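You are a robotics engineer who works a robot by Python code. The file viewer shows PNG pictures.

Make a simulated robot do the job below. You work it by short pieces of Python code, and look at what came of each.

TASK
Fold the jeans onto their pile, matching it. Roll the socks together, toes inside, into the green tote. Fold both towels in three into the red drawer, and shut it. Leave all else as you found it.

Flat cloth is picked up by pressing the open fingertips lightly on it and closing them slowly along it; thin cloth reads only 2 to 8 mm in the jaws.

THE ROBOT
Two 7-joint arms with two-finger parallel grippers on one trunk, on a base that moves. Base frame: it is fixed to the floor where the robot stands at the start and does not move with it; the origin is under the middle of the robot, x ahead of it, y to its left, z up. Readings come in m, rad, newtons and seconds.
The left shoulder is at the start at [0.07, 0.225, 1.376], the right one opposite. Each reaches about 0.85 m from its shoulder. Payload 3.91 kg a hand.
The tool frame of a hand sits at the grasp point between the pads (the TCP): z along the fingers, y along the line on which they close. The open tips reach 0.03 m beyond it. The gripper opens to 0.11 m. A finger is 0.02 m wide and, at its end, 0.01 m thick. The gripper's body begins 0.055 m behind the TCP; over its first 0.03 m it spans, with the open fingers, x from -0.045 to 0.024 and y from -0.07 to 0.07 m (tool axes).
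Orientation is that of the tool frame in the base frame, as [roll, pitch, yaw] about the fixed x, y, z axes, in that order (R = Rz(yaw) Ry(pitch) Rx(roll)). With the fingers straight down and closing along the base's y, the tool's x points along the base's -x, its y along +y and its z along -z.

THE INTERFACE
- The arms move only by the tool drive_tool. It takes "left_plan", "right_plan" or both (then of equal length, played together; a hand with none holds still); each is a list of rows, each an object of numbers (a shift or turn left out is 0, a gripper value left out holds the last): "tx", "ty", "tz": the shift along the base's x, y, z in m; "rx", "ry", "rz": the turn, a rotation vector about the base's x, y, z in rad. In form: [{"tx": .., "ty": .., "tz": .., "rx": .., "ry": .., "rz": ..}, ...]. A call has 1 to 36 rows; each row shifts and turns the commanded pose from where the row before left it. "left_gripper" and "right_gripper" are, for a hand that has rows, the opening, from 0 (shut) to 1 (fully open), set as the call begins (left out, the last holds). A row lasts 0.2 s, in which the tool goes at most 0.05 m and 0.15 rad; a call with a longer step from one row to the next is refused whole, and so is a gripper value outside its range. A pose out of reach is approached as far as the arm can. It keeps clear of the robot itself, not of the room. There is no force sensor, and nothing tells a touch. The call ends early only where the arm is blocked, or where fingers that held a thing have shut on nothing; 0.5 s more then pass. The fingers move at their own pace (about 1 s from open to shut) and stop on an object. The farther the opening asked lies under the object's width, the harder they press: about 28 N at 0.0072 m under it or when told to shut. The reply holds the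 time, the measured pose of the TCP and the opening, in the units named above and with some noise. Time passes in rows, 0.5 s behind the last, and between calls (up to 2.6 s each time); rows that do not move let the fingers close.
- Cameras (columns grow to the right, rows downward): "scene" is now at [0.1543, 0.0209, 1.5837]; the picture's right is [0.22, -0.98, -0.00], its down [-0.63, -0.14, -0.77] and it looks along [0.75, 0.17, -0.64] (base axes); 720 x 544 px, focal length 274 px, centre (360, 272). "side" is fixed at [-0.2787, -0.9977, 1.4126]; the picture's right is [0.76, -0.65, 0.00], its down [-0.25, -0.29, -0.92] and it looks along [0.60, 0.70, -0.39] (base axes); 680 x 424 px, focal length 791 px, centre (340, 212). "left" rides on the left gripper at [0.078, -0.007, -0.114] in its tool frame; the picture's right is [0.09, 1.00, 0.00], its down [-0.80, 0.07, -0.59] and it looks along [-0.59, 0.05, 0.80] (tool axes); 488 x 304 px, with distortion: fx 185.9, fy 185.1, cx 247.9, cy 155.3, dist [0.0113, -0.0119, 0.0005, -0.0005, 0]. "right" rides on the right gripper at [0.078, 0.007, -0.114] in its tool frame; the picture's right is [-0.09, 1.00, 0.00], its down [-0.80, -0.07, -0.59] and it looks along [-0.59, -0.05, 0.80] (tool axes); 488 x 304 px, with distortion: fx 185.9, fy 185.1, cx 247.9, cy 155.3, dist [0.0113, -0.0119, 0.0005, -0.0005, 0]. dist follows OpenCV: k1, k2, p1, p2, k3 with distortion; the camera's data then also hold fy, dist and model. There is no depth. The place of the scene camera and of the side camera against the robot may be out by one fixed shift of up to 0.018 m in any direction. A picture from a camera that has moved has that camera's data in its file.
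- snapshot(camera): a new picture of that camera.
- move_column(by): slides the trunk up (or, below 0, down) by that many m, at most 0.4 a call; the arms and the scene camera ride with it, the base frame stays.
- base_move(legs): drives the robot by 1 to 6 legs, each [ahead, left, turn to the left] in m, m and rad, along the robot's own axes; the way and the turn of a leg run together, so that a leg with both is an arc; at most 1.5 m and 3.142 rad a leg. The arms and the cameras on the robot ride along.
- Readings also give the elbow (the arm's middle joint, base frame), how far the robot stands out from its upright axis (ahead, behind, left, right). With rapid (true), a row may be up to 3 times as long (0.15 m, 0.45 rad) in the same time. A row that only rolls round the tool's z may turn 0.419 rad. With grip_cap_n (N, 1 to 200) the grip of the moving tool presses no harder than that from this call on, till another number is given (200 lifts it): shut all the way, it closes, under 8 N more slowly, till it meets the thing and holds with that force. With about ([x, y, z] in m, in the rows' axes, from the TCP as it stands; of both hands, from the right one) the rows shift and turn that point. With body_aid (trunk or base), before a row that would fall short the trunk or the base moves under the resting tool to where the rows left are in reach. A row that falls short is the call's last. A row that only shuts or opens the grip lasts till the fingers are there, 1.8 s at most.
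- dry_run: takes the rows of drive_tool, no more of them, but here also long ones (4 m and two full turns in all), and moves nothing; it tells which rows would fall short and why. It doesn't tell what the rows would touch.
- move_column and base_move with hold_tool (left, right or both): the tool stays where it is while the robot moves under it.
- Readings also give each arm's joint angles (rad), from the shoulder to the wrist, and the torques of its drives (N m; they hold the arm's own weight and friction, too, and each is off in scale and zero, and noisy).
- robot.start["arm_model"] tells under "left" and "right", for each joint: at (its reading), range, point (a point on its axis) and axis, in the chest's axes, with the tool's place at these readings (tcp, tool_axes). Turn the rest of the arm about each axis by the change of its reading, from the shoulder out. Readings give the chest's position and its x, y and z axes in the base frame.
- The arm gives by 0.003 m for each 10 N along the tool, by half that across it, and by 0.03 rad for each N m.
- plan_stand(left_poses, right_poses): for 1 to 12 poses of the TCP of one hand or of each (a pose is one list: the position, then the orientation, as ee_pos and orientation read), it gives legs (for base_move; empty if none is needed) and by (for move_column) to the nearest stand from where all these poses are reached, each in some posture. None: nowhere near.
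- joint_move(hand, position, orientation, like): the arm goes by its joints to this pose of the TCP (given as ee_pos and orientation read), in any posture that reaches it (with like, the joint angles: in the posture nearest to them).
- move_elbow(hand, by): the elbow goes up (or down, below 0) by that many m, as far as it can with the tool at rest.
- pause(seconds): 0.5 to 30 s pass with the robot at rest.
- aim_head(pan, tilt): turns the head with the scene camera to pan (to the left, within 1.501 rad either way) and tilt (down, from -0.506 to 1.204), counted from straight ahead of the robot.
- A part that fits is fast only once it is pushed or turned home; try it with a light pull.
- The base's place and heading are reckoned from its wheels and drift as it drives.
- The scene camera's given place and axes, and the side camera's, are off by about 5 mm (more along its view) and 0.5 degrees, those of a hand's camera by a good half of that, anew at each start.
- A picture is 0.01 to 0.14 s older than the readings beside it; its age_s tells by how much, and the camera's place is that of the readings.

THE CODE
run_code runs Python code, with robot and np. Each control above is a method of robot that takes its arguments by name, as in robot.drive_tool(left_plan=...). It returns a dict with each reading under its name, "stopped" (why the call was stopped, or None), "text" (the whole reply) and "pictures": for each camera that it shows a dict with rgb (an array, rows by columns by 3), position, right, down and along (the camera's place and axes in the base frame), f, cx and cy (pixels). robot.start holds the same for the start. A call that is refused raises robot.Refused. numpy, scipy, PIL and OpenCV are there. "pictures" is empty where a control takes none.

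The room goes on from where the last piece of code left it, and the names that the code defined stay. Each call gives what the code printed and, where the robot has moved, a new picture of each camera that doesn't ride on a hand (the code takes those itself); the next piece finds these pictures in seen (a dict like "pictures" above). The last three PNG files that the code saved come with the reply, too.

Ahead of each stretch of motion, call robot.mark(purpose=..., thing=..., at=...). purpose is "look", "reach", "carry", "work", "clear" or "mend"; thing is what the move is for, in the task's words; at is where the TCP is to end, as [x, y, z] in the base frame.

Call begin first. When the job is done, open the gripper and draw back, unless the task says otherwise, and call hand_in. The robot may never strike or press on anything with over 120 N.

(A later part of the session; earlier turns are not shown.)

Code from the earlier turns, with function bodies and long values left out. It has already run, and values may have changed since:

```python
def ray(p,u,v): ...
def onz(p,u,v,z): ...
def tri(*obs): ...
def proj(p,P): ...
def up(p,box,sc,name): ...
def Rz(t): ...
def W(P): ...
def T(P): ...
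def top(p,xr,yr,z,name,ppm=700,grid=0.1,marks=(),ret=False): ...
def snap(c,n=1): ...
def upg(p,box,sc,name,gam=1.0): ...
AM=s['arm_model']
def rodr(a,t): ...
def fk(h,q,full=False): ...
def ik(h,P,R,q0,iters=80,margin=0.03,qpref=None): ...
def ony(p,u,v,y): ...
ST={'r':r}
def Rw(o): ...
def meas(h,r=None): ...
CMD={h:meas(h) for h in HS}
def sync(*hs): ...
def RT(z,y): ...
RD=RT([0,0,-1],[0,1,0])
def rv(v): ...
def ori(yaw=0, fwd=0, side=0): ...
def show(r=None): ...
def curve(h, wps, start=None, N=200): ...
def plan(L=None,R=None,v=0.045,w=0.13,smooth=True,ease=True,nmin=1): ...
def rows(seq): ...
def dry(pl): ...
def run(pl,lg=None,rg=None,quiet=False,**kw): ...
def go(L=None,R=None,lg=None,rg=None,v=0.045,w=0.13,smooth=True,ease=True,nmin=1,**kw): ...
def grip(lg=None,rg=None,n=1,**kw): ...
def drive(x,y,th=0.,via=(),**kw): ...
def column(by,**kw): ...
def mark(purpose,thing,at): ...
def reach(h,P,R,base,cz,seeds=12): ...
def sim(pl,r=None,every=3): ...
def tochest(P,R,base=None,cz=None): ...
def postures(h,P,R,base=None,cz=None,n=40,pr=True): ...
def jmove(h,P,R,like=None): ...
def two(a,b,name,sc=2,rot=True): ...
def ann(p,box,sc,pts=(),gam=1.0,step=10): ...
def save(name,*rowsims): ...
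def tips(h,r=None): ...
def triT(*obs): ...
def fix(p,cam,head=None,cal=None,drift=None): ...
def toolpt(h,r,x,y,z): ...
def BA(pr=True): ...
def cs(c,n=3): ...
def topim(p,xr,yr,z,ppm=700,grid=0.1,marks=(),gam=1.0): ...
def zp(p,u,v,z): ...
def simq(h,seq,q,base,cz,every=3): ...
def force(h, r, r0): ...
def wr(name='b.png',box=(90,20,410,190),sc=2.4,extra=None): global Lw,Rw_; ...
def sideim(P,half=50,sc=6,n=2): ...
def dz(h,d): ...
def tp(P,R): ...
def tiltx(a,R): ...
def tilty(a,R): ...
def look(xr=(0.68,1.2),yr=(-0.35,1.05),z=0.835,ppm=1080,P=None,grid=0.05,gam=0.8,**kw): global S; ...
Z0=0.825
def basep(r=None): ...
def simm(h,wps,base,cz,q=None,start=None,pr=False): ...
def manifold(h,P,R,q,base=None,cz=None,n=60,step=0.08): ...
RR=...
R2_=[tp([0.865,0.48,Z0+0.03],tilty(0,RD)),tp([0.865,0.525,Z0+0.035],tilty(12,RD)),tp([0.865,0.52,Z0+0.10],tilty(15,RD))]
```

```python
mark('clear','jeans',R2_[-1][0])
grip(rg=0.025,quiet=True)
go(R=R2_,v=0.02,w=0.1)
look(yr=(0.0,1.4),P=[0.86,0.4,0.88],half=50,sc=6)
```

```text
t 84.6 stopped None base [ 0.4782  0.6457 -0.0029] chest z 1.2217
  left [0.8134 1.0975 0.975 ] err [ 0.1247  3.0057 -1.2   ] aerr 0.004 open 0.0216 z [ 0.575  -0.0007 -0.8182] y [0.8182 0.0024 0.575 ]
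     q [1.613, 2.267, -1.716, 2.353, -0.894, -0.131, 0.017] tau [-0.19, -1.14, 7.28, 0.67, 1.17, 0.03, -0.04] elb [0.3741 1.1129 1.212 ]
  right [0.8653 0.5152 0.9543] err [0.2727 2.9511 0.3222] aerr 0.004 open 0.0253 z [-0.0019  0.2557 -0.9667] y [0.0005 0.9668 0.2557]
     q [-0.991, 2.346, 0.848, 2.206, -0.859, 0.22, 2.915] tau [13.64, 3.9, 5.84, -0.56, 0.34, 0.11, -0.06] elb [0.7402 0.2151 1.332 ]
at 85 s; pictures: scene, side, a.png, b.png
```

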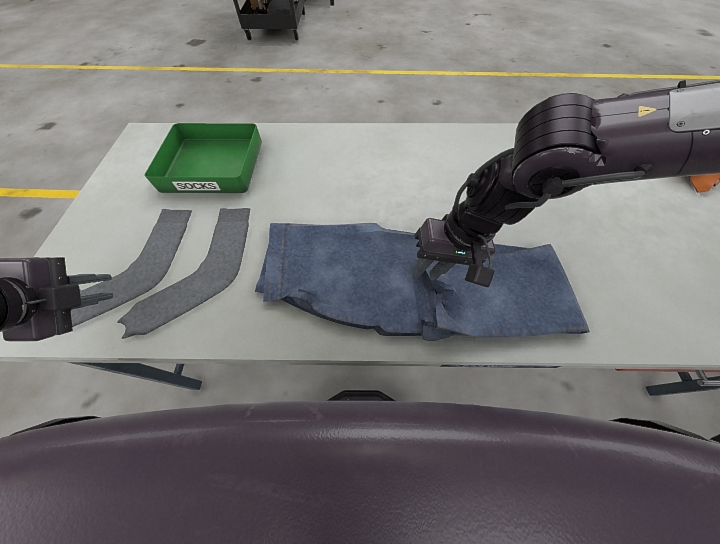

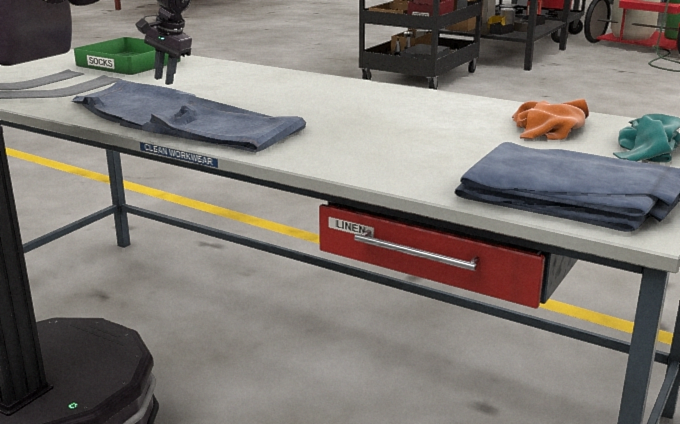

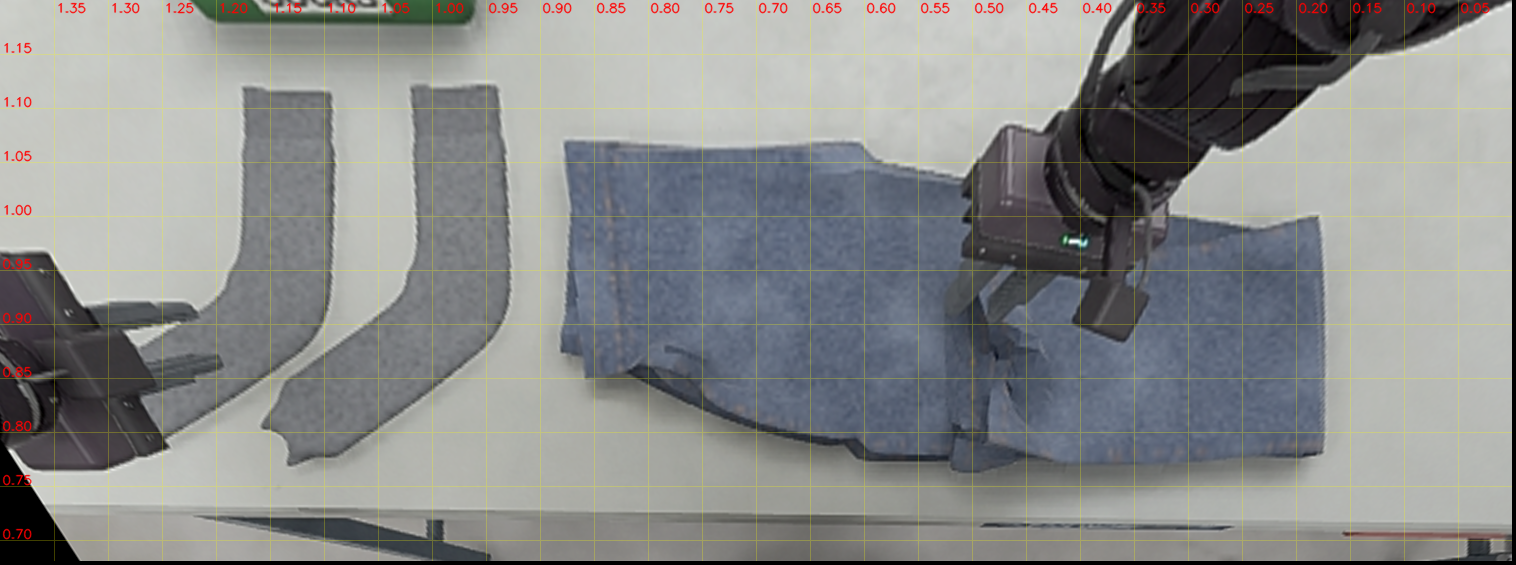

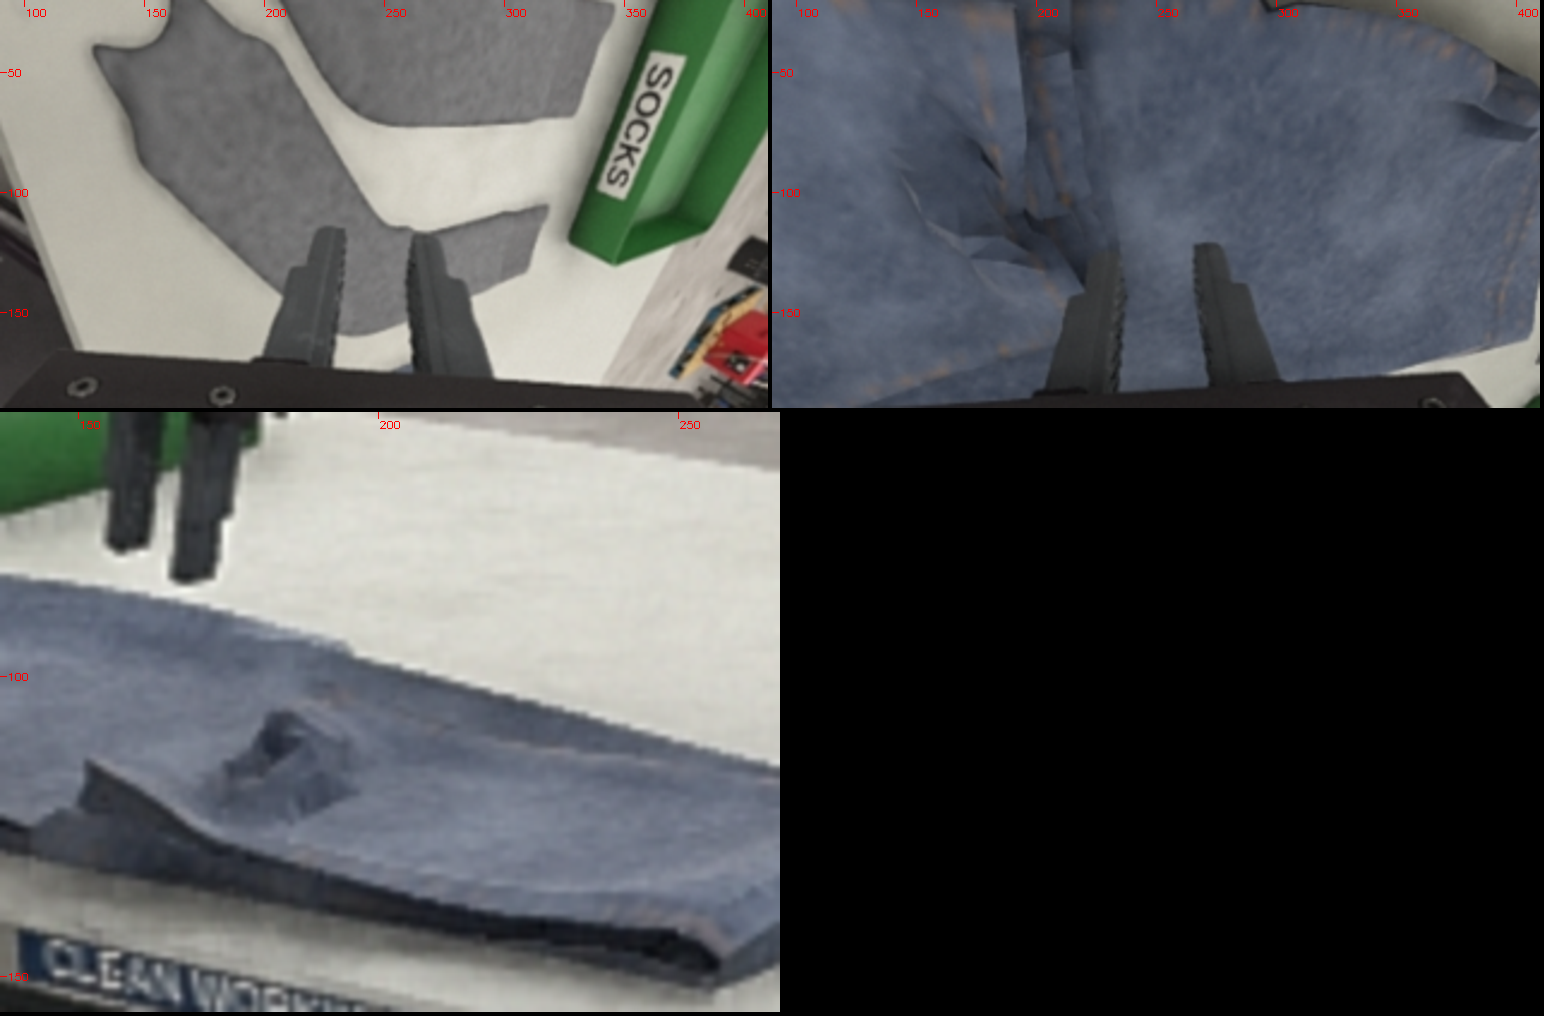

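```python
RLw=ori(-180)
def waistpath(x=0.965,y0=0.83,yf=0.527,e=30):
    r=y0-yf
    return [tp([x,y0-0.025,Z0+0.055],tilty(-10,RLw)),tp([x,y0-0.085,Z0+0.135],tilty(-14,RLw)),tp([x,yf+0.115,Z0+0.215],tilty(-10,RLw)),tp([x,yf,Z0+0.25],tilty(0,RLw)),tp([x,yf-0.125,Z0+0.215],tilty(e*.35,RLw)),tp([x,yf-0.235,Z0+0.13],tilty(e*.7,RLw)),tp([x,yf-r+0.015,Z0+0.05],tilty(e,RLw))]
q0=np.array(ST['r']['left_joint angles'])
for bx,by,cz in[(0.55,0.27,1.32),(0.55,0.27,1.40),(0.58,0.25,1.36),(0.52,0.22,1.33),(0.55,0.20,1.36)]:
    st=(CMD['left'][0]+[bx-0.478,by-0.645,cz-1.222],CMD['left'][1])
    g=tp([0.965,0.85,0.823],tilty(-4,RLw))
    q,e1,el=simm('left',[g],(bx,by,0),cz,q0,st)
    q2,e2,el2=simm('left',waistpath(),(bx,by,0),cz,q,g)
    print(bx,by,cz,q.round(2),'%.3f'%e1,el.round(2),'|',q2.round(2),'%.3f'%e2,el2.round(2))
_=postures('left',*waistpath()[-1],base=(0.55,0.25,0),cz=1.34)
print();_=postures('left',*waistpath()[3],base=(0.55,0.25,0),cz=1.34)
```

```text
0.55 0.27 1.32 [ 1.3   1.17 -2.02  0.99 -0.92  0.34 -1.64] 0.000 [ 0.19  0.5  -0.04] | [ 1.53 -0.32 -2.2   1.2  -1.39  0.16 -0.06] 0.047 [ 0.34  0.12 -0.02]
0.55 0.27 1.4 [ 1.14  0.95 -2.24  0.74 -0.59  0.53 -1.44] 0.000 [ 0.23  0.46 -0.09] | [ 1.24 -0.32 -2.15  0.92 -1.39 -0.1  -0.22] 0.051 [ 0.33  0.12 -0.1 ]
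0.58 0.25 1.36 [ 1.22  1.15 -2.13  0.92 -0.74  0.42 -1.6 ] 0.000 [ 0.19  0.49 -0.06] | [ 1.42 -0.32 -2.23  1.18 -1.39  0.07 -0.03] 0.034 [ 0.34  0.12 -0.05]
0.52 0.22 1.33 [ 1.19  0.88 -2.2   0.43 -0.83  0.72 -1.67] 0.000 [ 0.25  0.45 -0.09] | [ 1.51 -0.32 -2.29  1.09 -1.39  0.19 -0.17] 0.021 [ 0.34  0.12 -0.03]
0.55 0.2 1.36 [ 1.07  0.88 -2.26  0.37 -0.65  0.81 -1.57] 0.000 [ 0.24  0.45 -0.11] | [ 1.43 -0.32 -2.32  1.1  -1.39  0.13 -0.11] 0.007 [ 0.34  0.12 -0.05]

[-1.11  2.07  1.12  2.05 -1.44  0.17 -0.64] m 0.03 [0.21 0.48 0.06]
[ 2.03  1.07 -2.03  2.05 -1.43  0.17 -0.64] m 0.03 [0.21 0.48 0.06]
[ 2.32  0.97 -2.39  2.07 -1.23  0.27 -0.59] m 0.18 [0.21 0.47 0.11]
[-0.78  2.2   0.69  2.08 -1.19  0.29 -0.58] m 0.27 [0.21 0.46 0.12]
[ 2.41  0.9  -2.52  2.09 -1.13  0.31 -0.56] m 0.04 [0.21 0.45 0.14]
[-0.67  2.29  0.53  2.1  -1.05  0.34 -0.54] m 0.27 [0.21 0.44 0.15]
[-0.52  2.54  0.26  2.13 -0.73  0.43 -0.42] m 0.03 [0.21 0.39 0.21]
at 85 s; pictures: none, as the robot has not moved
```

```python
mark('clear','jeans',[0.86,0.22,1.06])
column(0.11)
Pp=[0.86,0.22,1.04];Rp=tilty(15,ori(0,10))
o=postures('right',Pp,Rp)
```

```text
t 86.5 stopped None base [ 0.4789  0.646  -0.0029] chest z 1.3293
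  left [0.814  1.0979 1.0842] err [0. 0. 0.] aerr 0.000 open 0.0216 z [ 0.575   0.0009 -0.8182] y [0.8182 0.0013 0.575 ]
     q [1.609, 2.267, -1.705, 2.354, -0.895, -0.127, 0.021] tau [-0.05, -0.3, 7.24, 0.61, 1.07, 0.16, -0.03] elb [0.3741 1.1129 1.32  ]
  right [0.8653 0.5153 1.0635] err [0. 0. 0.] aerr 0.000 open 0.0253 z [-0.0019  0.2557 -0.9667] y [0.0005 0.9668 0.2557]
     q [-0.986, 2.342, 0.85, 2.208, -0.862, 0.223, 2.916] tau [14.06, 2.89, 5.71, 0.06, 0.22, 0.26, -0.05] elb [0.7389 0.2144 1.44  ]
[-0.57  1.34  0.61  1.88 -1.44  0.05  1.76] m 0.03 [ 0.05 -0.52 -0.06]
[-0.97  1.42  0.91  1.9  -1.32  0.12  1.8 ] m 0.15 [ 0.05 -0.52 -0.03]
[ 1.19  1.7  -1.35  1.92 -1.17  0.2   1.85] m 0.29 [ 0.05 -0.52  0.01]
[ 0.64  1.74 -0.88  1.94 -1.07  0.25  1.88] m 0.40 [ 0.06 -0.52  0.04]
[ 0.21  1.86 -0.57  1.96 -0.89  0.32  1.96] m 0.55 [ 0.07 -0.51  0.08]
[-0.11  2.1  -0.48  1.99 -0.53  0.42  2.11] m 0.46 [ 0.1  -0.49  0.14]
[-0.43  2.49 -0.58  2.01  0.08  0.47  2.39] m 0.07 [ 0.18 -0.41  0.2 ]
at 87 s; pictures: scene, side
```

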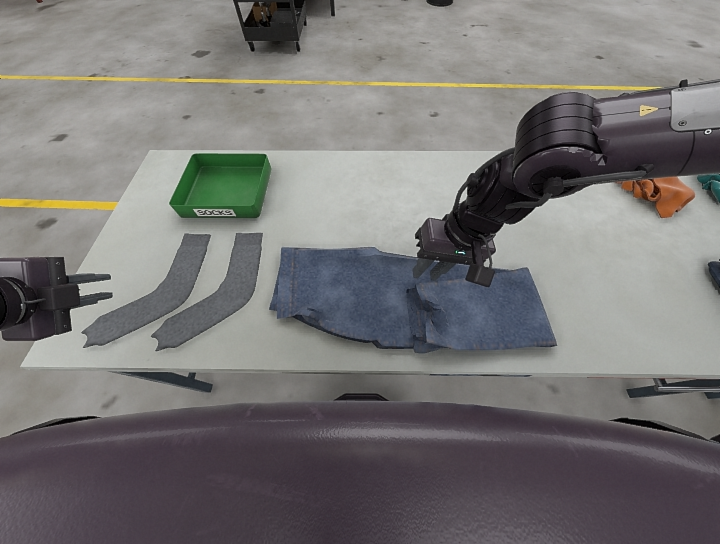

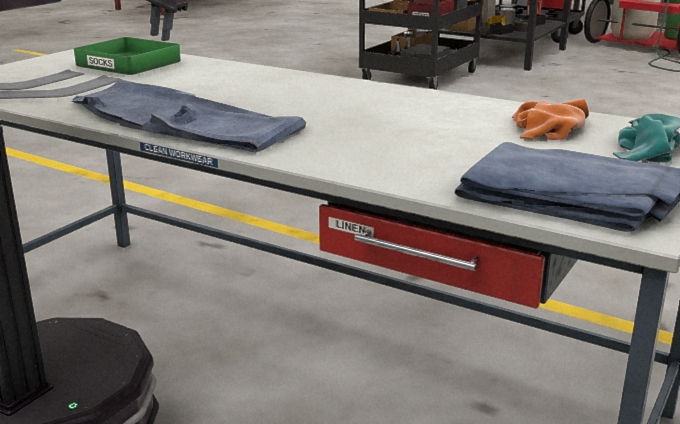

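```python
mark('clear','jeans',Pp)
jmove('right',Pp,Rp,[1.19,1.7,-1.35,1.92,-1.17,0.2,1.85])
mark('reach','jeans',[0.965,0.85,0.90])
drive(0.48,0.47,0.)
Rg=tilty(-4,RLw)
pl=plan(L=[tp([0.965,0.85,0.885],Rg)]);d=dry(pl)
if 'every row' in d['text']:
    run(pl,lg=0.056);look(yr=(0.0,1.4))
    save('c.png',topim(Lw,(0.82,1.10),(0.72,0.98),0.83,2600,0.02,gam=0.7))
```

```text
t 91.0 stopped None base [ 0.4777  0.6444 -0.0029] chest z 1.331
  left [0.8137 1.0966 1.0854] err [-0.3327 -1.3636  1.2   ] aerr 0.000 open 0.0216 z [ 0.575   0.0009 -0.8182] y [0.8182 0.0013 0.575 ]
     q [1.607, 2.264, -1.71, 2.351, -0.892, -0.131, 0.021] tau [-0.18, -0.54, 7.08, 0.46, 1.23, 0.08, -0.05] elb [0.3753 1.1136 1.322 ]
  right [0.8603 0.2197 1.0402] err [0. 0. 0.] aerr 0.000 open 0.0253 z [ 0.1739  0.253  -0.9517] y [-0.0003  0.9665  0.2568]
     q [1.084, 1.709, -1.26, 1.943, -1.148, 0.202, 1.859] tau [7.22, 7.0, 7.54, 0.84, 0.26, 0.15, -0.01] elb [0.5309 0.1194 1.347 ]
t 93.2 stopped None base [ 0.4798  0.4672 -0.0012] chest z 1.331
  left [0.8151 0.9201 1.086 ] err [0. 0. 0.] aerr 0.000 open 0.0216 z [ 0.575   0.0037 -0.8182] y [0.8182 0.0018 0.575 ]
     q [1.607, 2.264, -1.71, 2.351, -0.892, -0.131, 0.021] tau [-0.07, -1.28, 7.2, -0.1, 1.13, 0.01, -0.08] elb [0.3766 0.9378 1.322 ]
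  right [0.8633 0.0431 1.0397] err [0. 0. 0.] aerr 0.000 open 0.0253 z [ 0.1739  0.2549 -0.9512] y [-0.0007  0.9659  0.2587]
     q [1.082, 1.709, -1.26, 1.943, -1.147, 0.202, 1.861] tau [7.4, 7.94, 7.51, 0.72, 0.35, 0.34, -0.08] elb [ 0.5344 -0.056   1.347 ]
DRY 15 rows: every row is in reach
t 96.6 stopped None base [ 0.4821  0.4683 -0.001 ] chest z 1.3343
  left [0.965  0.8539 0.9137] err [-0.0224  1.8295 -1.2269] aerr 0.005 open 0.0557 z [-0.0041 -0.0715 -0.9974] y [-0.0013 -0.9974  0.0715]
     q [1.419, 1.052, -1.88, 1.414, -1.098, 0.059, -1.199] tau [13.54, 1.1, 7.18, -0.95, 0.1, 0.23, -0.11] elb [0.715  0.9447 1.3029]
  right [0.8632 0.0441 1.0402] err [-0.1058  0.9792  0.5   ] aerr 0.002 open 0.0253 z [ 0.1739  0.253  -0.9517] y [-0.0003  0.9665  0.2568]
     q [1.079, 1.716, -1.267, 1.948, -1.134, 0.199, 1.859] tau [7.43, 7.39, 7.18, 0.69, 0.28, 0.28, -0.07] elb [ 0.5325 -0.0554  1.351 ]
at 97 s; pictures: scene, side, a.png, b.png, c.png
```

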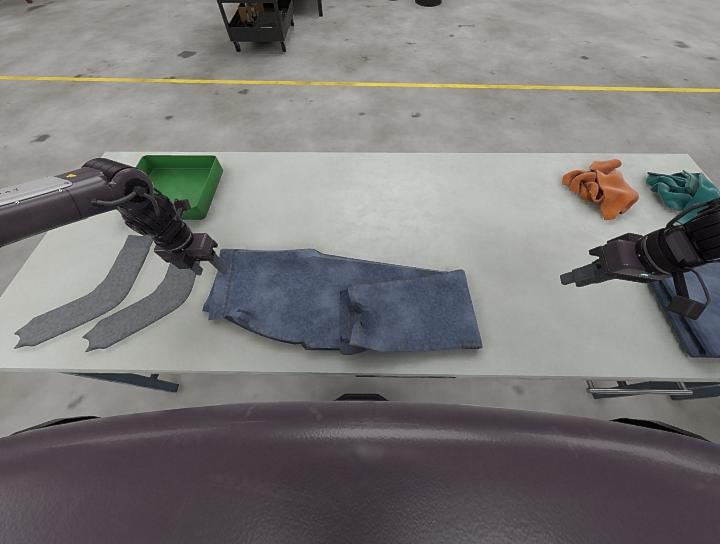

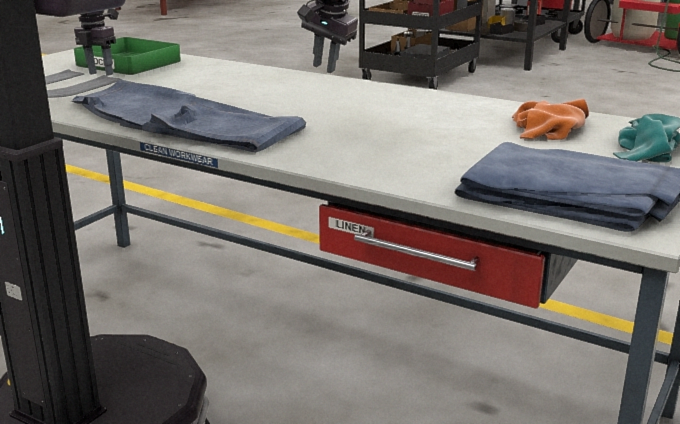

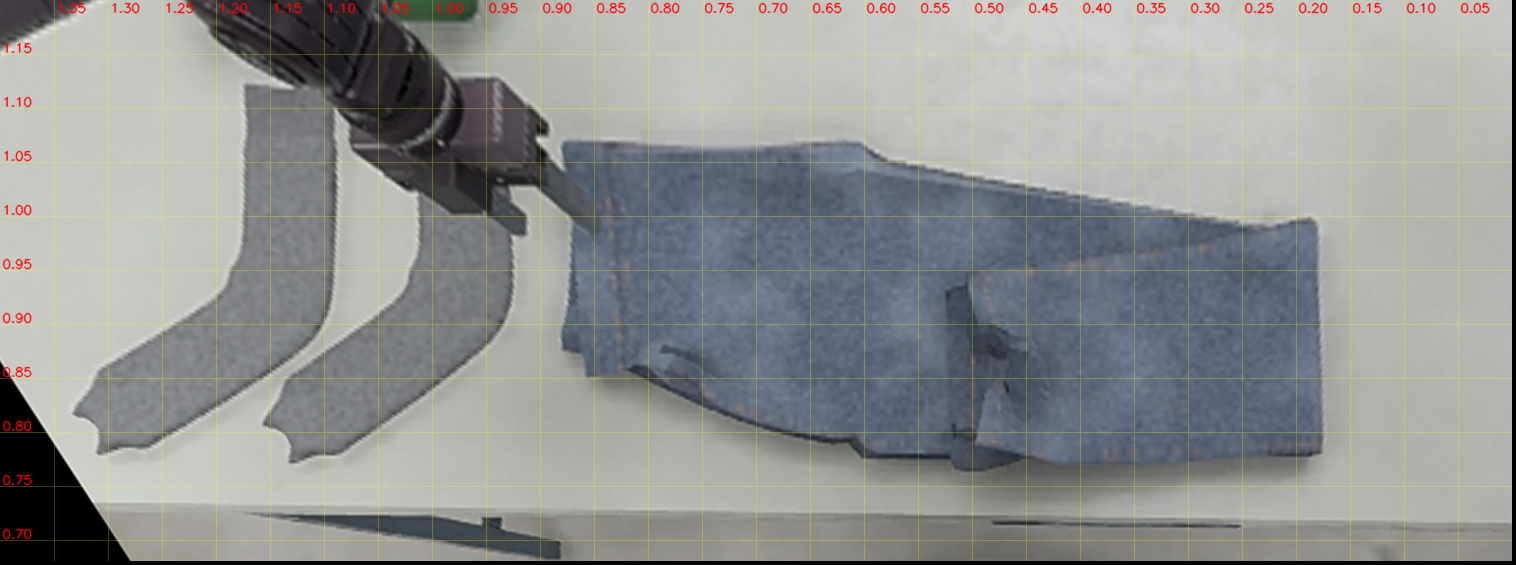

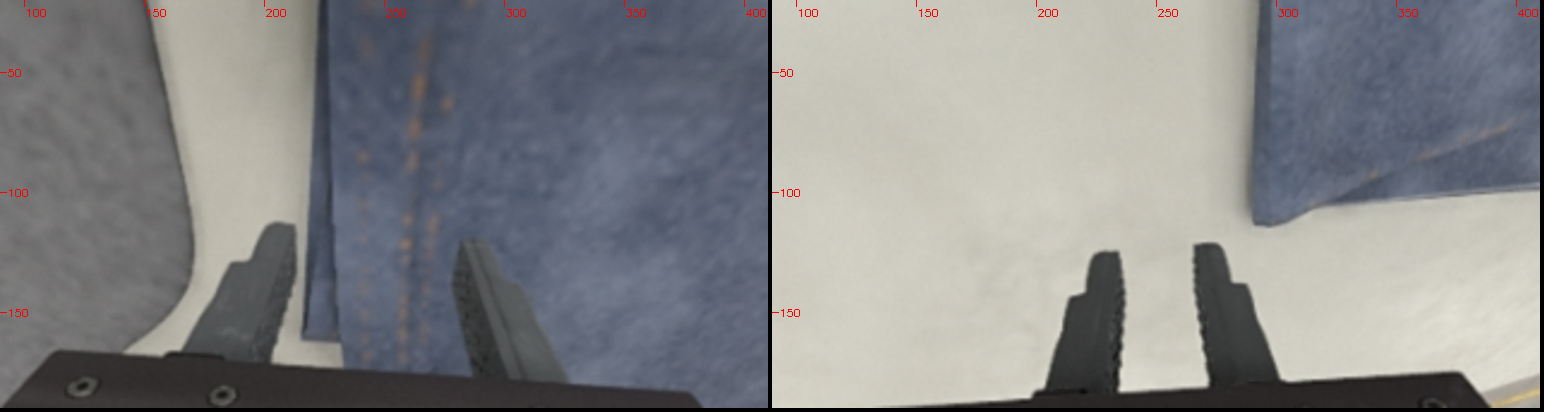

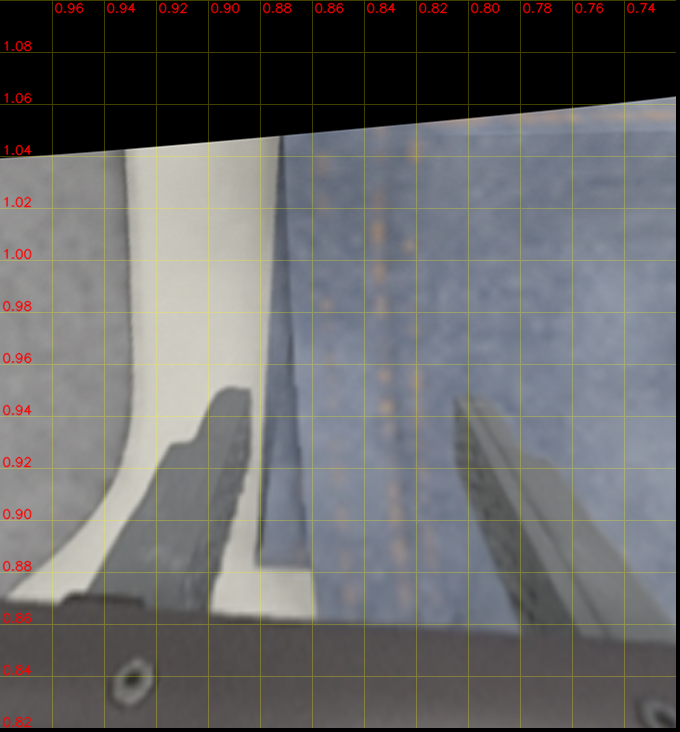

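```python
sync()
mark('reach','jeans',[0.965,0.856,0.852])
go(L=[tp([0.965,0.855,0.835],Rg)],v=0.025,quiet=True);r0=ST['r']
go(L=[tp([0.965,0.855,0.8222],Rg)],v=0.007,ease=False)
print(force('left',ST['r'],r0),[t.round(4) for t in tips('left')])
wr()
```

```text
t 98.4 stopped None base [ 0.4813  0.468  -0.0009] chest z 1.3345
  left [0.9651 0.8569 0.8548] err [ 0.1022 -0.1647  2.6731] aerr 0.006 open 0.0554 z [ 0.0031 -0.0745 -0.9972] y [ 0.0012 -0.9972  0.0745]
     q [1.288, 0.972, -1.899, 1.276, -0.958, 0.072, -1.236] tau [11.54, 1.36, 5.41, -0.7, 0.28, 0.24, -0.11] elb [0.7284 0.9309 1.277 ]
  right [0.8629 0.0439 1.0403] err [-0.2821 -0.2245  0.1   ] aerr 0.002 open 0.0253 z [ 0.1759  0.2529 -0.9514] y [-0.0008  0.9665  0.2568]
     q [1.079, 1.714, -1.267, 1.946, -1.134, 0.199, 1.859] tau [6.95, 6.94, 7.35, 0.54, 0.35, 0.27, -0.1] elb [ 0.5335 -0.0557  1.351 ]
[-1.6551  0.8317  8.236 ] [array([0.9552, 0.8823, 0.8228]), array([0.9552, 0.8271, 0.8269]), array([0.9752, 0.8823, 0.8228]), array([0.9752, 0.8271, 0.827 ])]
at 98 s; pictures: scene, side, b.png
```

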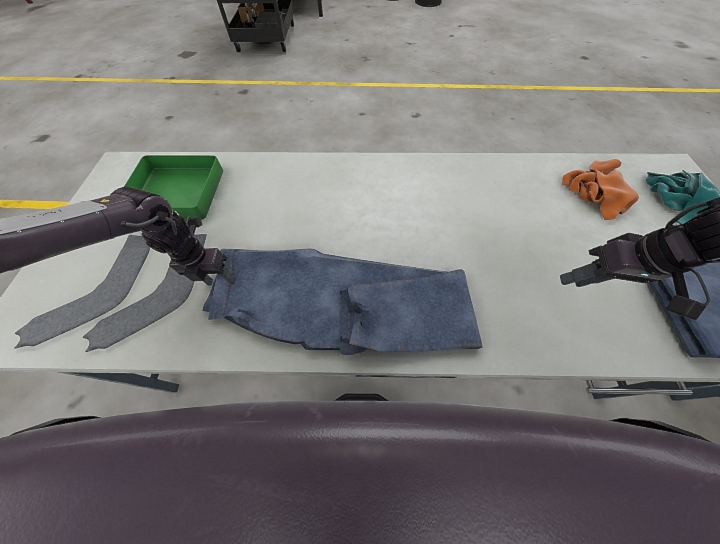

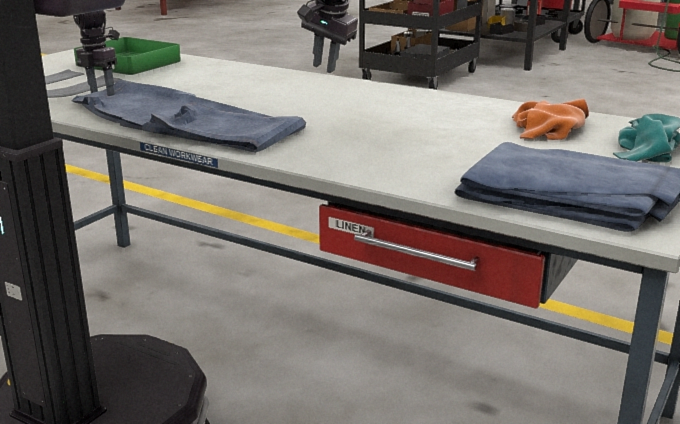

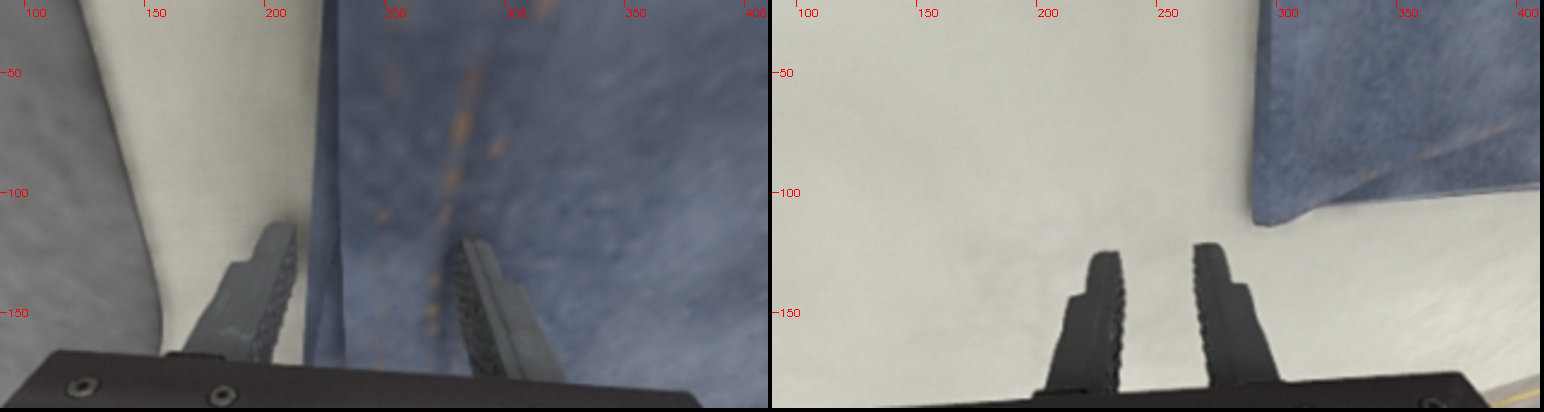

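```python
mark('work','jeans',[0.965,0.835,0.853])
go(L=[tp([0.965,0.833,0.8228],Rg)],lg=0,nmin=5,ease=False,grip_cap_n=11)
wr(extra=sideim([0.965,0.83,0.85],half=35,sc=8))
```

```text
t 99.9 stopped None base [ 0.4814  0.4678 -0.0011] chest z 1.3344
  left [0.9658 0.8345 0.8554] err [ 0.7636 -0.6426  2.6731] aerr 0.008 open 0.0326 z [ 0.0034 -0.0745 -0.9972] y [ 0.0051 -0.9972  0.0745]
     q [1.285, 0.955, -1.883, 1.316, -0.967, 0.04, -1.185] tau [10.98, 2.08, 4.62, -0.5, 0.01, -0.08, -0.01] elb [0.7316 0.9278 1.275 ]
  right [0.8632 0.0437 1.04  ] err [-0.027  -0.4114 -0.2   ] aerr 0.000 open 0.0253 z [ 0.1739  0.253  -0.9517] y [-0.0003  0.9665  0.2568]
     q [1.079, 1.712, -1.267, 1.946, -1.134, 0.199, 1.859] tau [7.66, 7.88, 7.29, 0.93, 0.36, 0.32, -0.07] elb [ 0.5335 -0.0557  1.351 ]
at 100 s; pictures: scene, side, b.png
```

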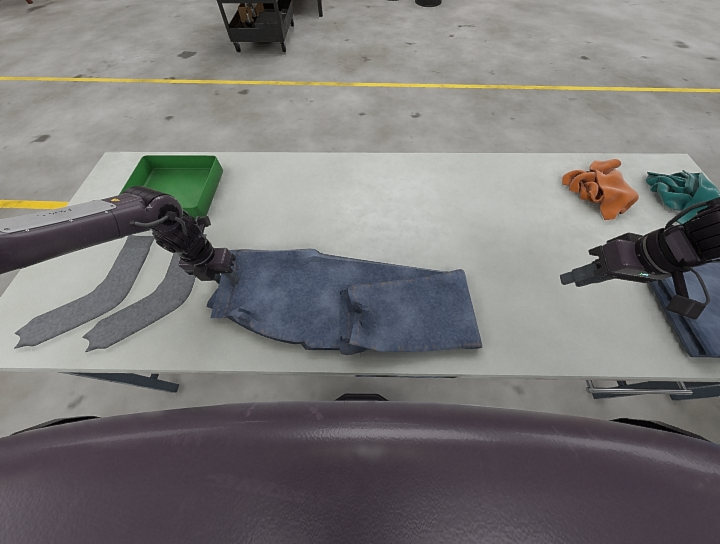

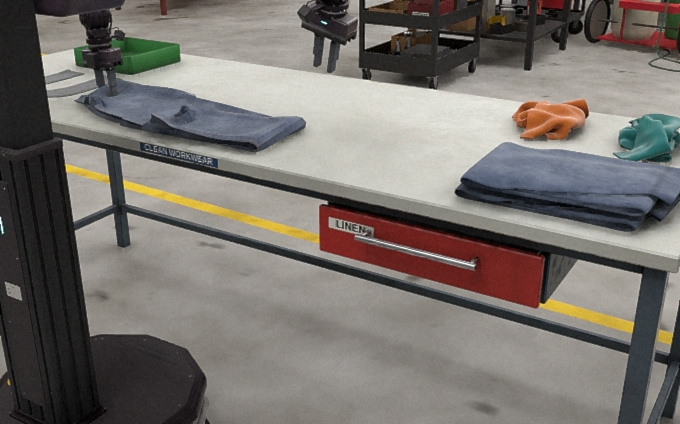

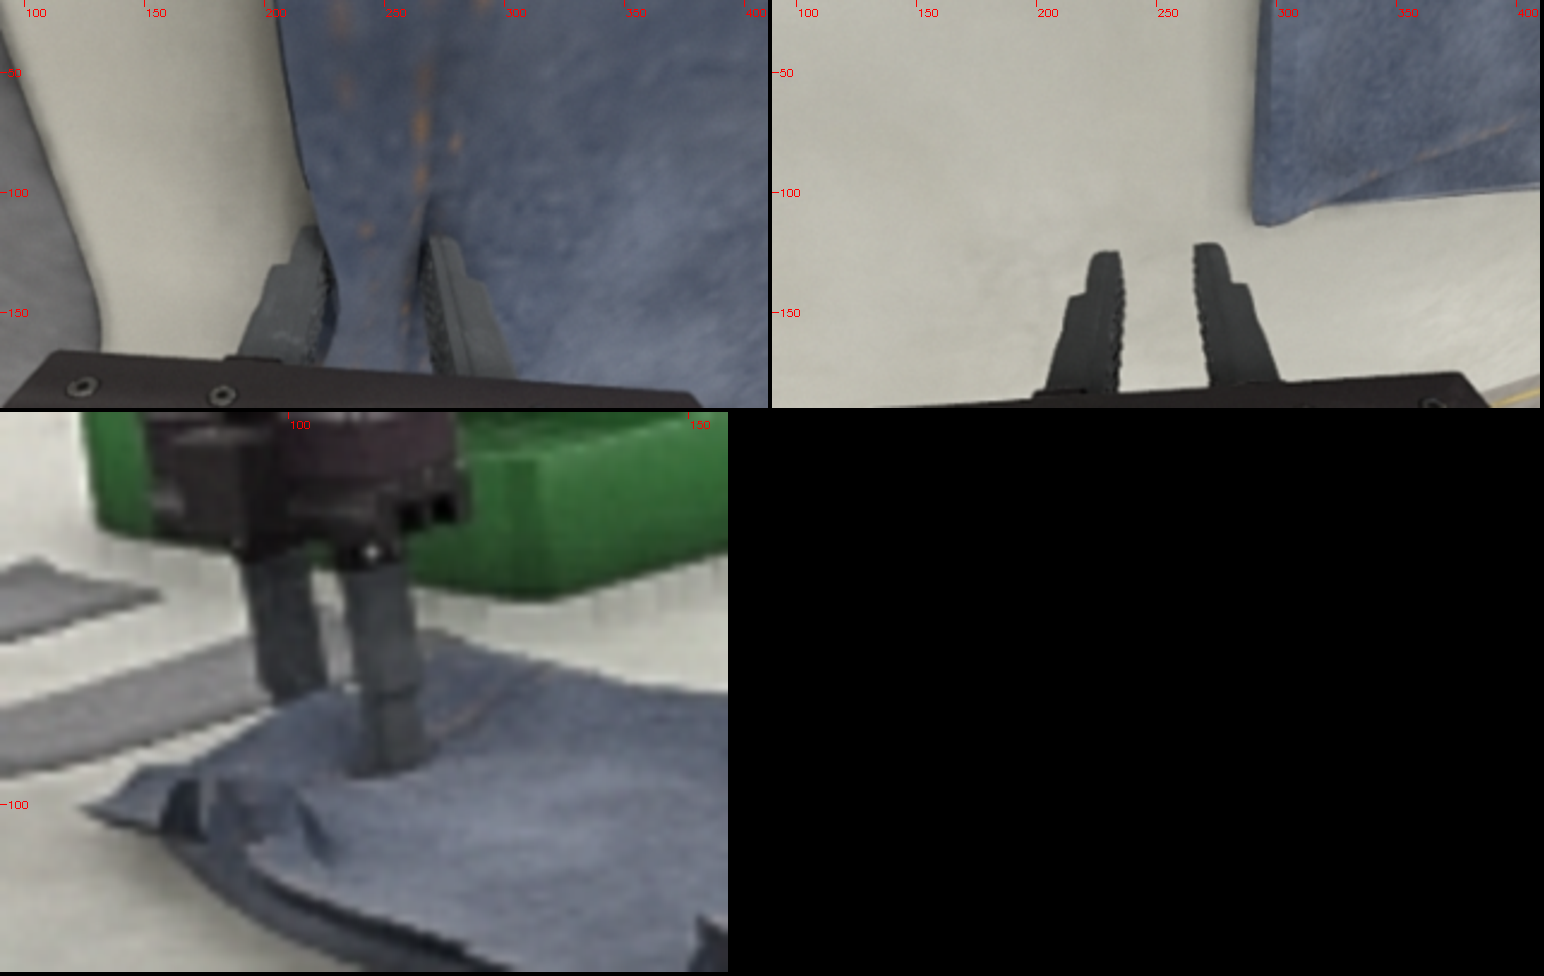

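```python
go(L=[tp([0.965,0.833,0.8248],Rg)],lg=0,nmin=5,ease=False,grip_cap_n=12)
wr(extra=sideim([0.965,0.83,0.85],half=35,sc=8))
```

```text
t 101.3 stopped None base [ 0.4815  0.4678 -0.0009] chest z 1.3344
  left [0.9655 0.8346 0.8571] err [ 0.5085 -0.4556  2.3731] aerr 0.009 open 0.015 z [ 0.0055 -0.0695 -0.9976] y [ 0.007  -0.9976  0.0695]
     q [1.286, 0.956, -1.881, 1.323, -0.972, 0.031, -1.18] tau [11.04, 2.65, 4.9, -0.15, 0.16, -0.04, -0.04] elb [0.7316 0.9278 1.276 ]
  right [0.8633 0.0438 1.0401] err [ 0.1293 -0.2516 -0.1   ] aerr 0.000 open 0.0253 z [ 0.1739  0.253  -0.9517] y [-0.0003  0.9665  0.2568]
     q [1.079, 1.712, -1.267, 1.946, -1.134, 0.199, 1.859] tau [7.47, 8.02, 7.1, 1.07, 0.32, 0.3, -0.08] elb [ 0.5335 -0.0557  1.351 ]
at 101 s; pictures: scene, side, b.png
```

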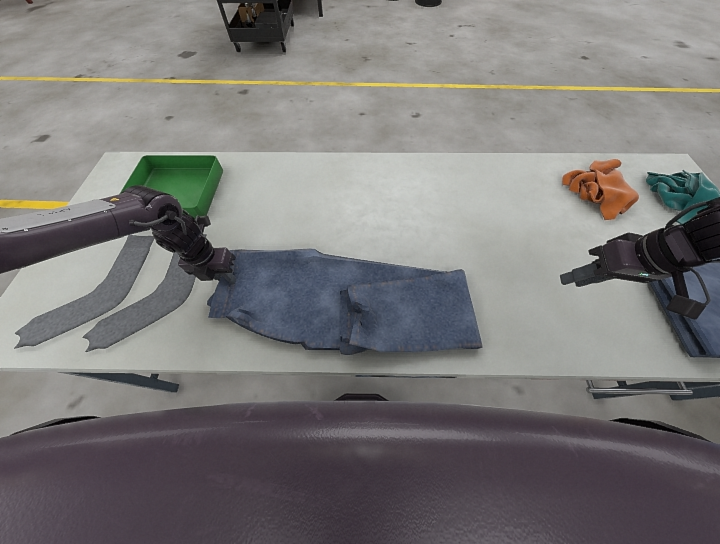

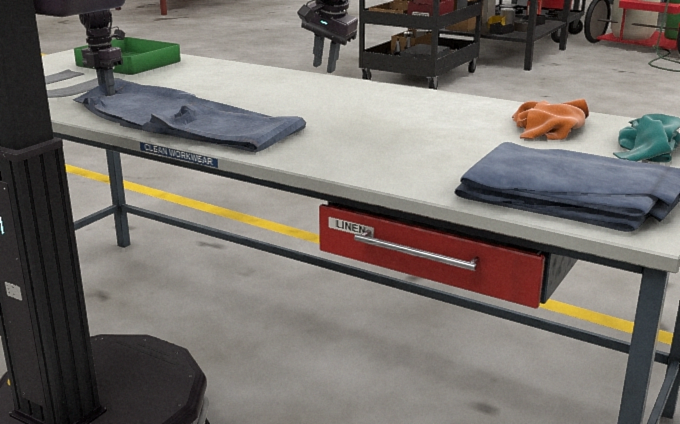

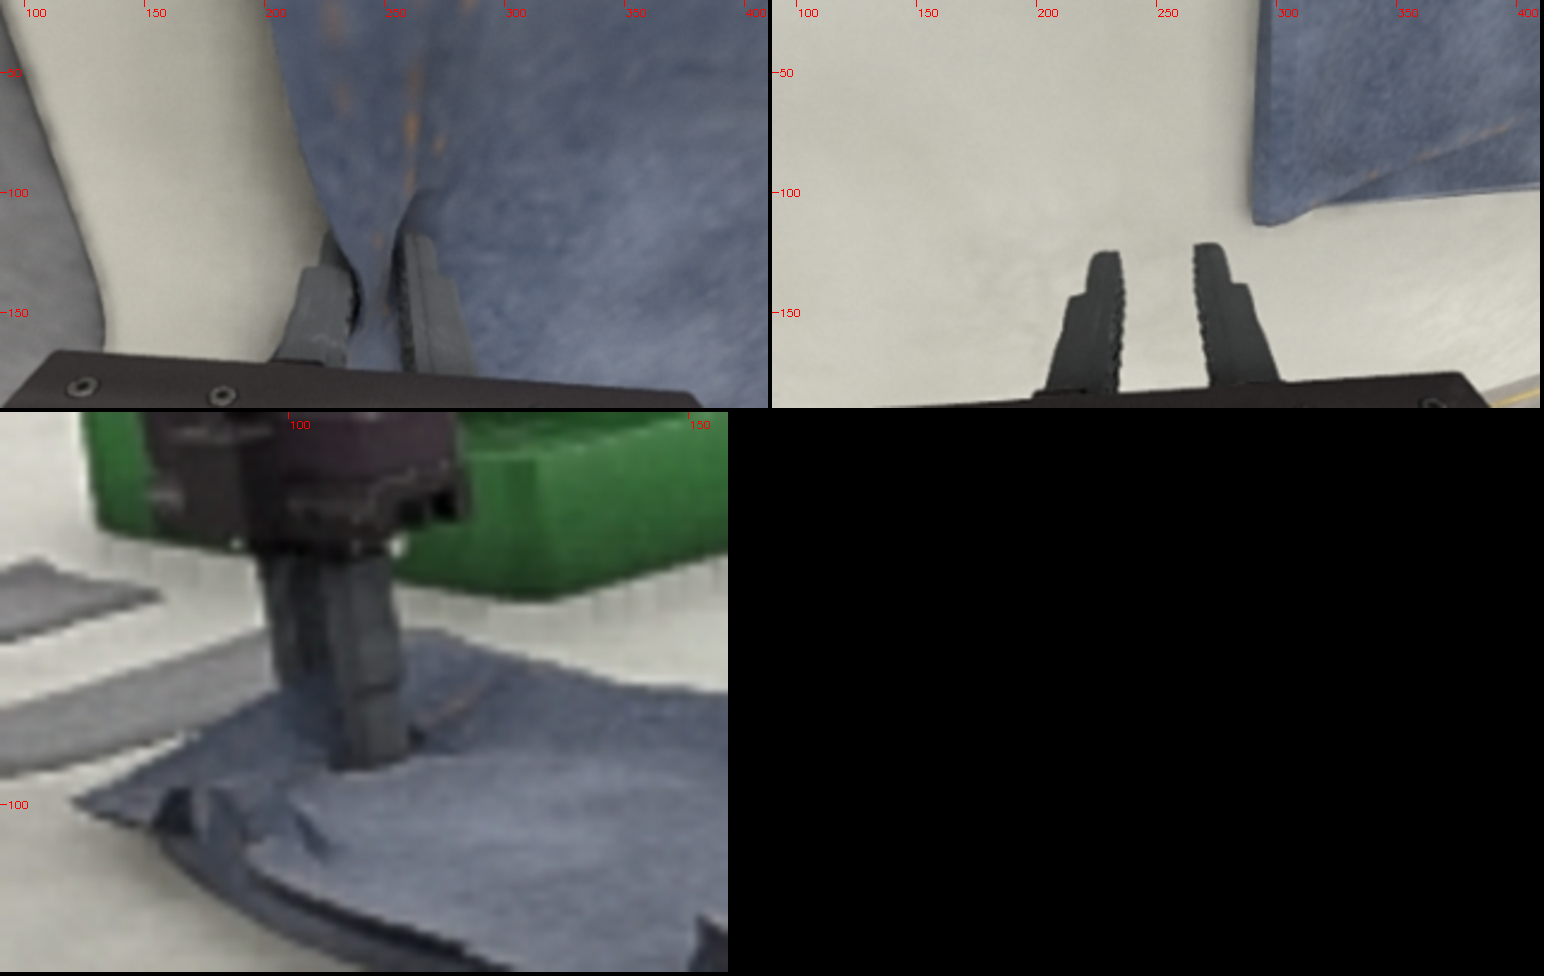

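```python
LL=[tp([0.965,0.812,Z0+0.05],tilty(-8,RLw)),tp([0.965,0.76,Z0+0.13],tilty(-8,RLw)),tp([0.965,0.685,Z0+0.21],tilty(0,RLw))]
mark('work','jeans',LL[-1][0])
pl=plan(L=LL,v=0.028);d=dry(pl)
if 'every row' in d['text']:
    run(pl);wr(extra=sideim([0.965,0.7,0.92],half=60,sc=5))
```

```text
DRY 12 rows: every row is in reach
t 104.8 stopped None base [ 0.4825  0.4675 -0.001 ] chest z 1.3306
  left [0.9649 0.685  1.0654] err [-0.0703 -0.0493  0.4   ] aerr 0.002 open 0.0084 z [-0.      0.0016 -1.    ] y [ 0.0014 -1.     -0.0016]
     q [1.943, 0.763, -2.068, 1.798, -1.283, 0.204, -0.569] tau [15.44, -1.45, 7.74, -2.5, 0.08, -0.01, -0.08] elb [0.7693 0.8884 1.405 ]
  right [0.8635 0.0434 1.04  ] err [ 0.2927 -0.7241 -0.2   ] aerr 0.000 open 0.0253 z [ 0.1739  0.253  -0.9517] y [-0.0003  0.9665  0.2568]
     q [1.044, 1.719, -1.225, 1.951, -1.138, 0.208, 1.862] tau [7.41, 7.79, 7.3, 0.92, 0.35, 0.29, -0.03] elb [ 0.5325 -0.0554  1.35  ]
at 105 s; pictures: scene, side, b.png
```

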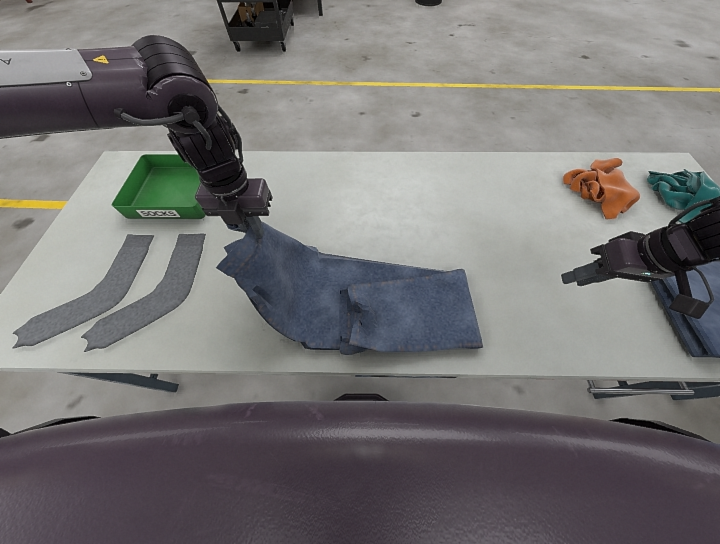

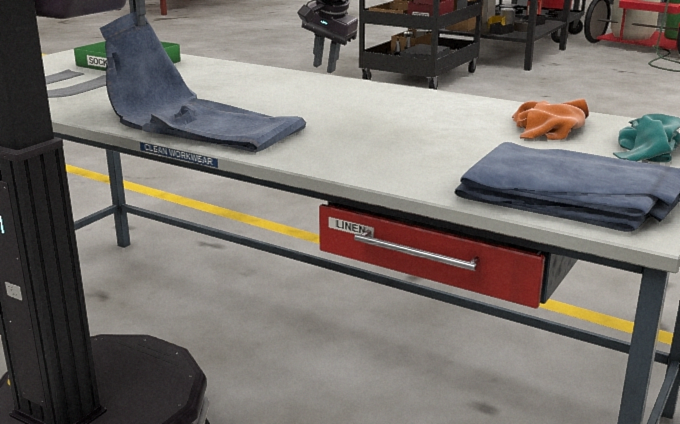

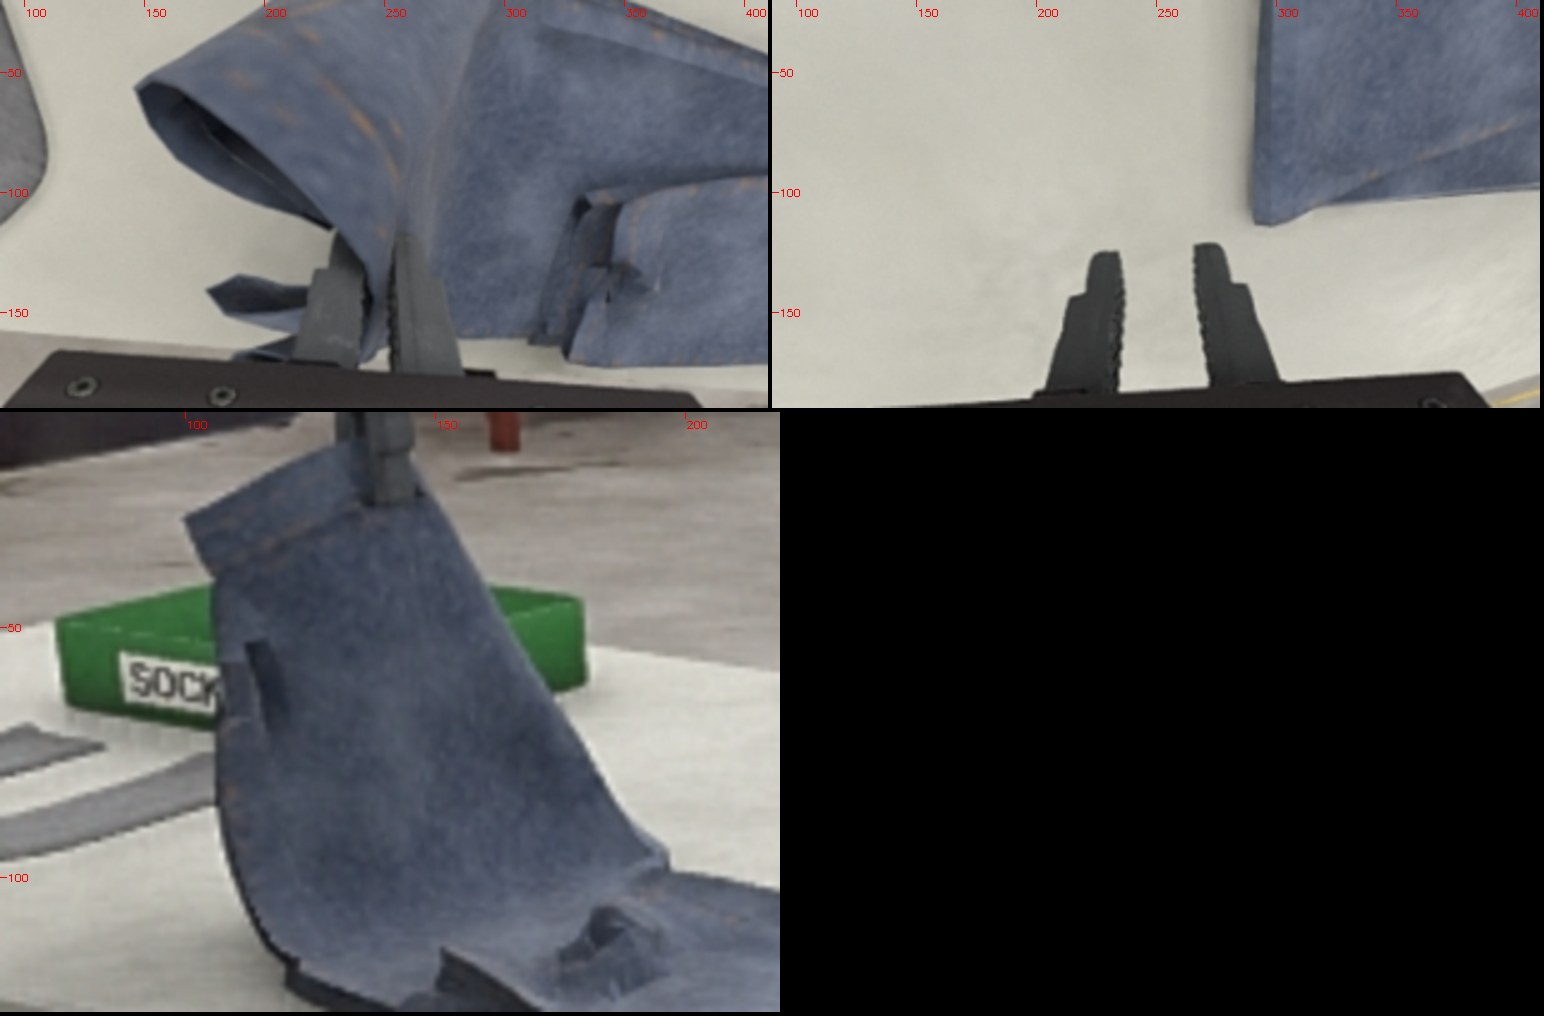

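```python
mark('work','jeans',[0.965,0.375,1.065])
drive(0.482,0.158,0.)
look(yr=(-0.8,0.7),ppm=1000,P=[0.95,0.42,0.92],half=60,sc=5)
LL=[tp([0.965,0.315,Z0+0.155],tilty(13,RLw)),tp([0.965,0.265,Z0+0.10],tilty(26,RLw)),tp([0.965,0.238,Z0+0.055],tilty(38,RLw))]
pl=plan(L=LL,v=0.025,w=0.1);d=dry(pl)
```

```text
t 107.3 stopped None base [ 0.4835  0.1532 -0.0018] chest z 1.3306
  left [0.9656 0.3739 1.065 ] err [0. 0. 0.] aerr 0.000 open 0.0084 z [-0.      0.0056 -1.    ] y [ 0.0014 -1.     -0.0056]
     q [1.943, 0.77, -2.072, 1.799, -1.281, 0.201, -0.574] tau [15.37, -0.71, 8.03, -2.83, 0.2, 0.07, -0.11] elb [0.769  0.5797 1.405 ]
  right [ 0.8641 -0.2677  1.0392] err [0. 0. 0.] aerr 0.000 open 0.0253 z [ 0.1739  0.2559 -0.9509] y [-0.0008  0.9657  0.2597]
     q [1.045, 1.719, -1.223, 1.958, -1.141, 0.204, 1.871] tau [8.1, 7.45, 7.69, 1.45, 0.23, 0.26, -0.02] elb [ 0.5328 -0.3653  1.35  ]
DRY 11 rows: left hand would fall short: row 11 (row 11: the arm would meet the robot's body; short by 0.007 m and 0.035 rad; the last pose is in reach with the trunk moved by 0.05 m; with body_aid the robot looks for a place from which the rows are in reach)
at 109 s; pictures: scene, side, a.png, b.png
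```

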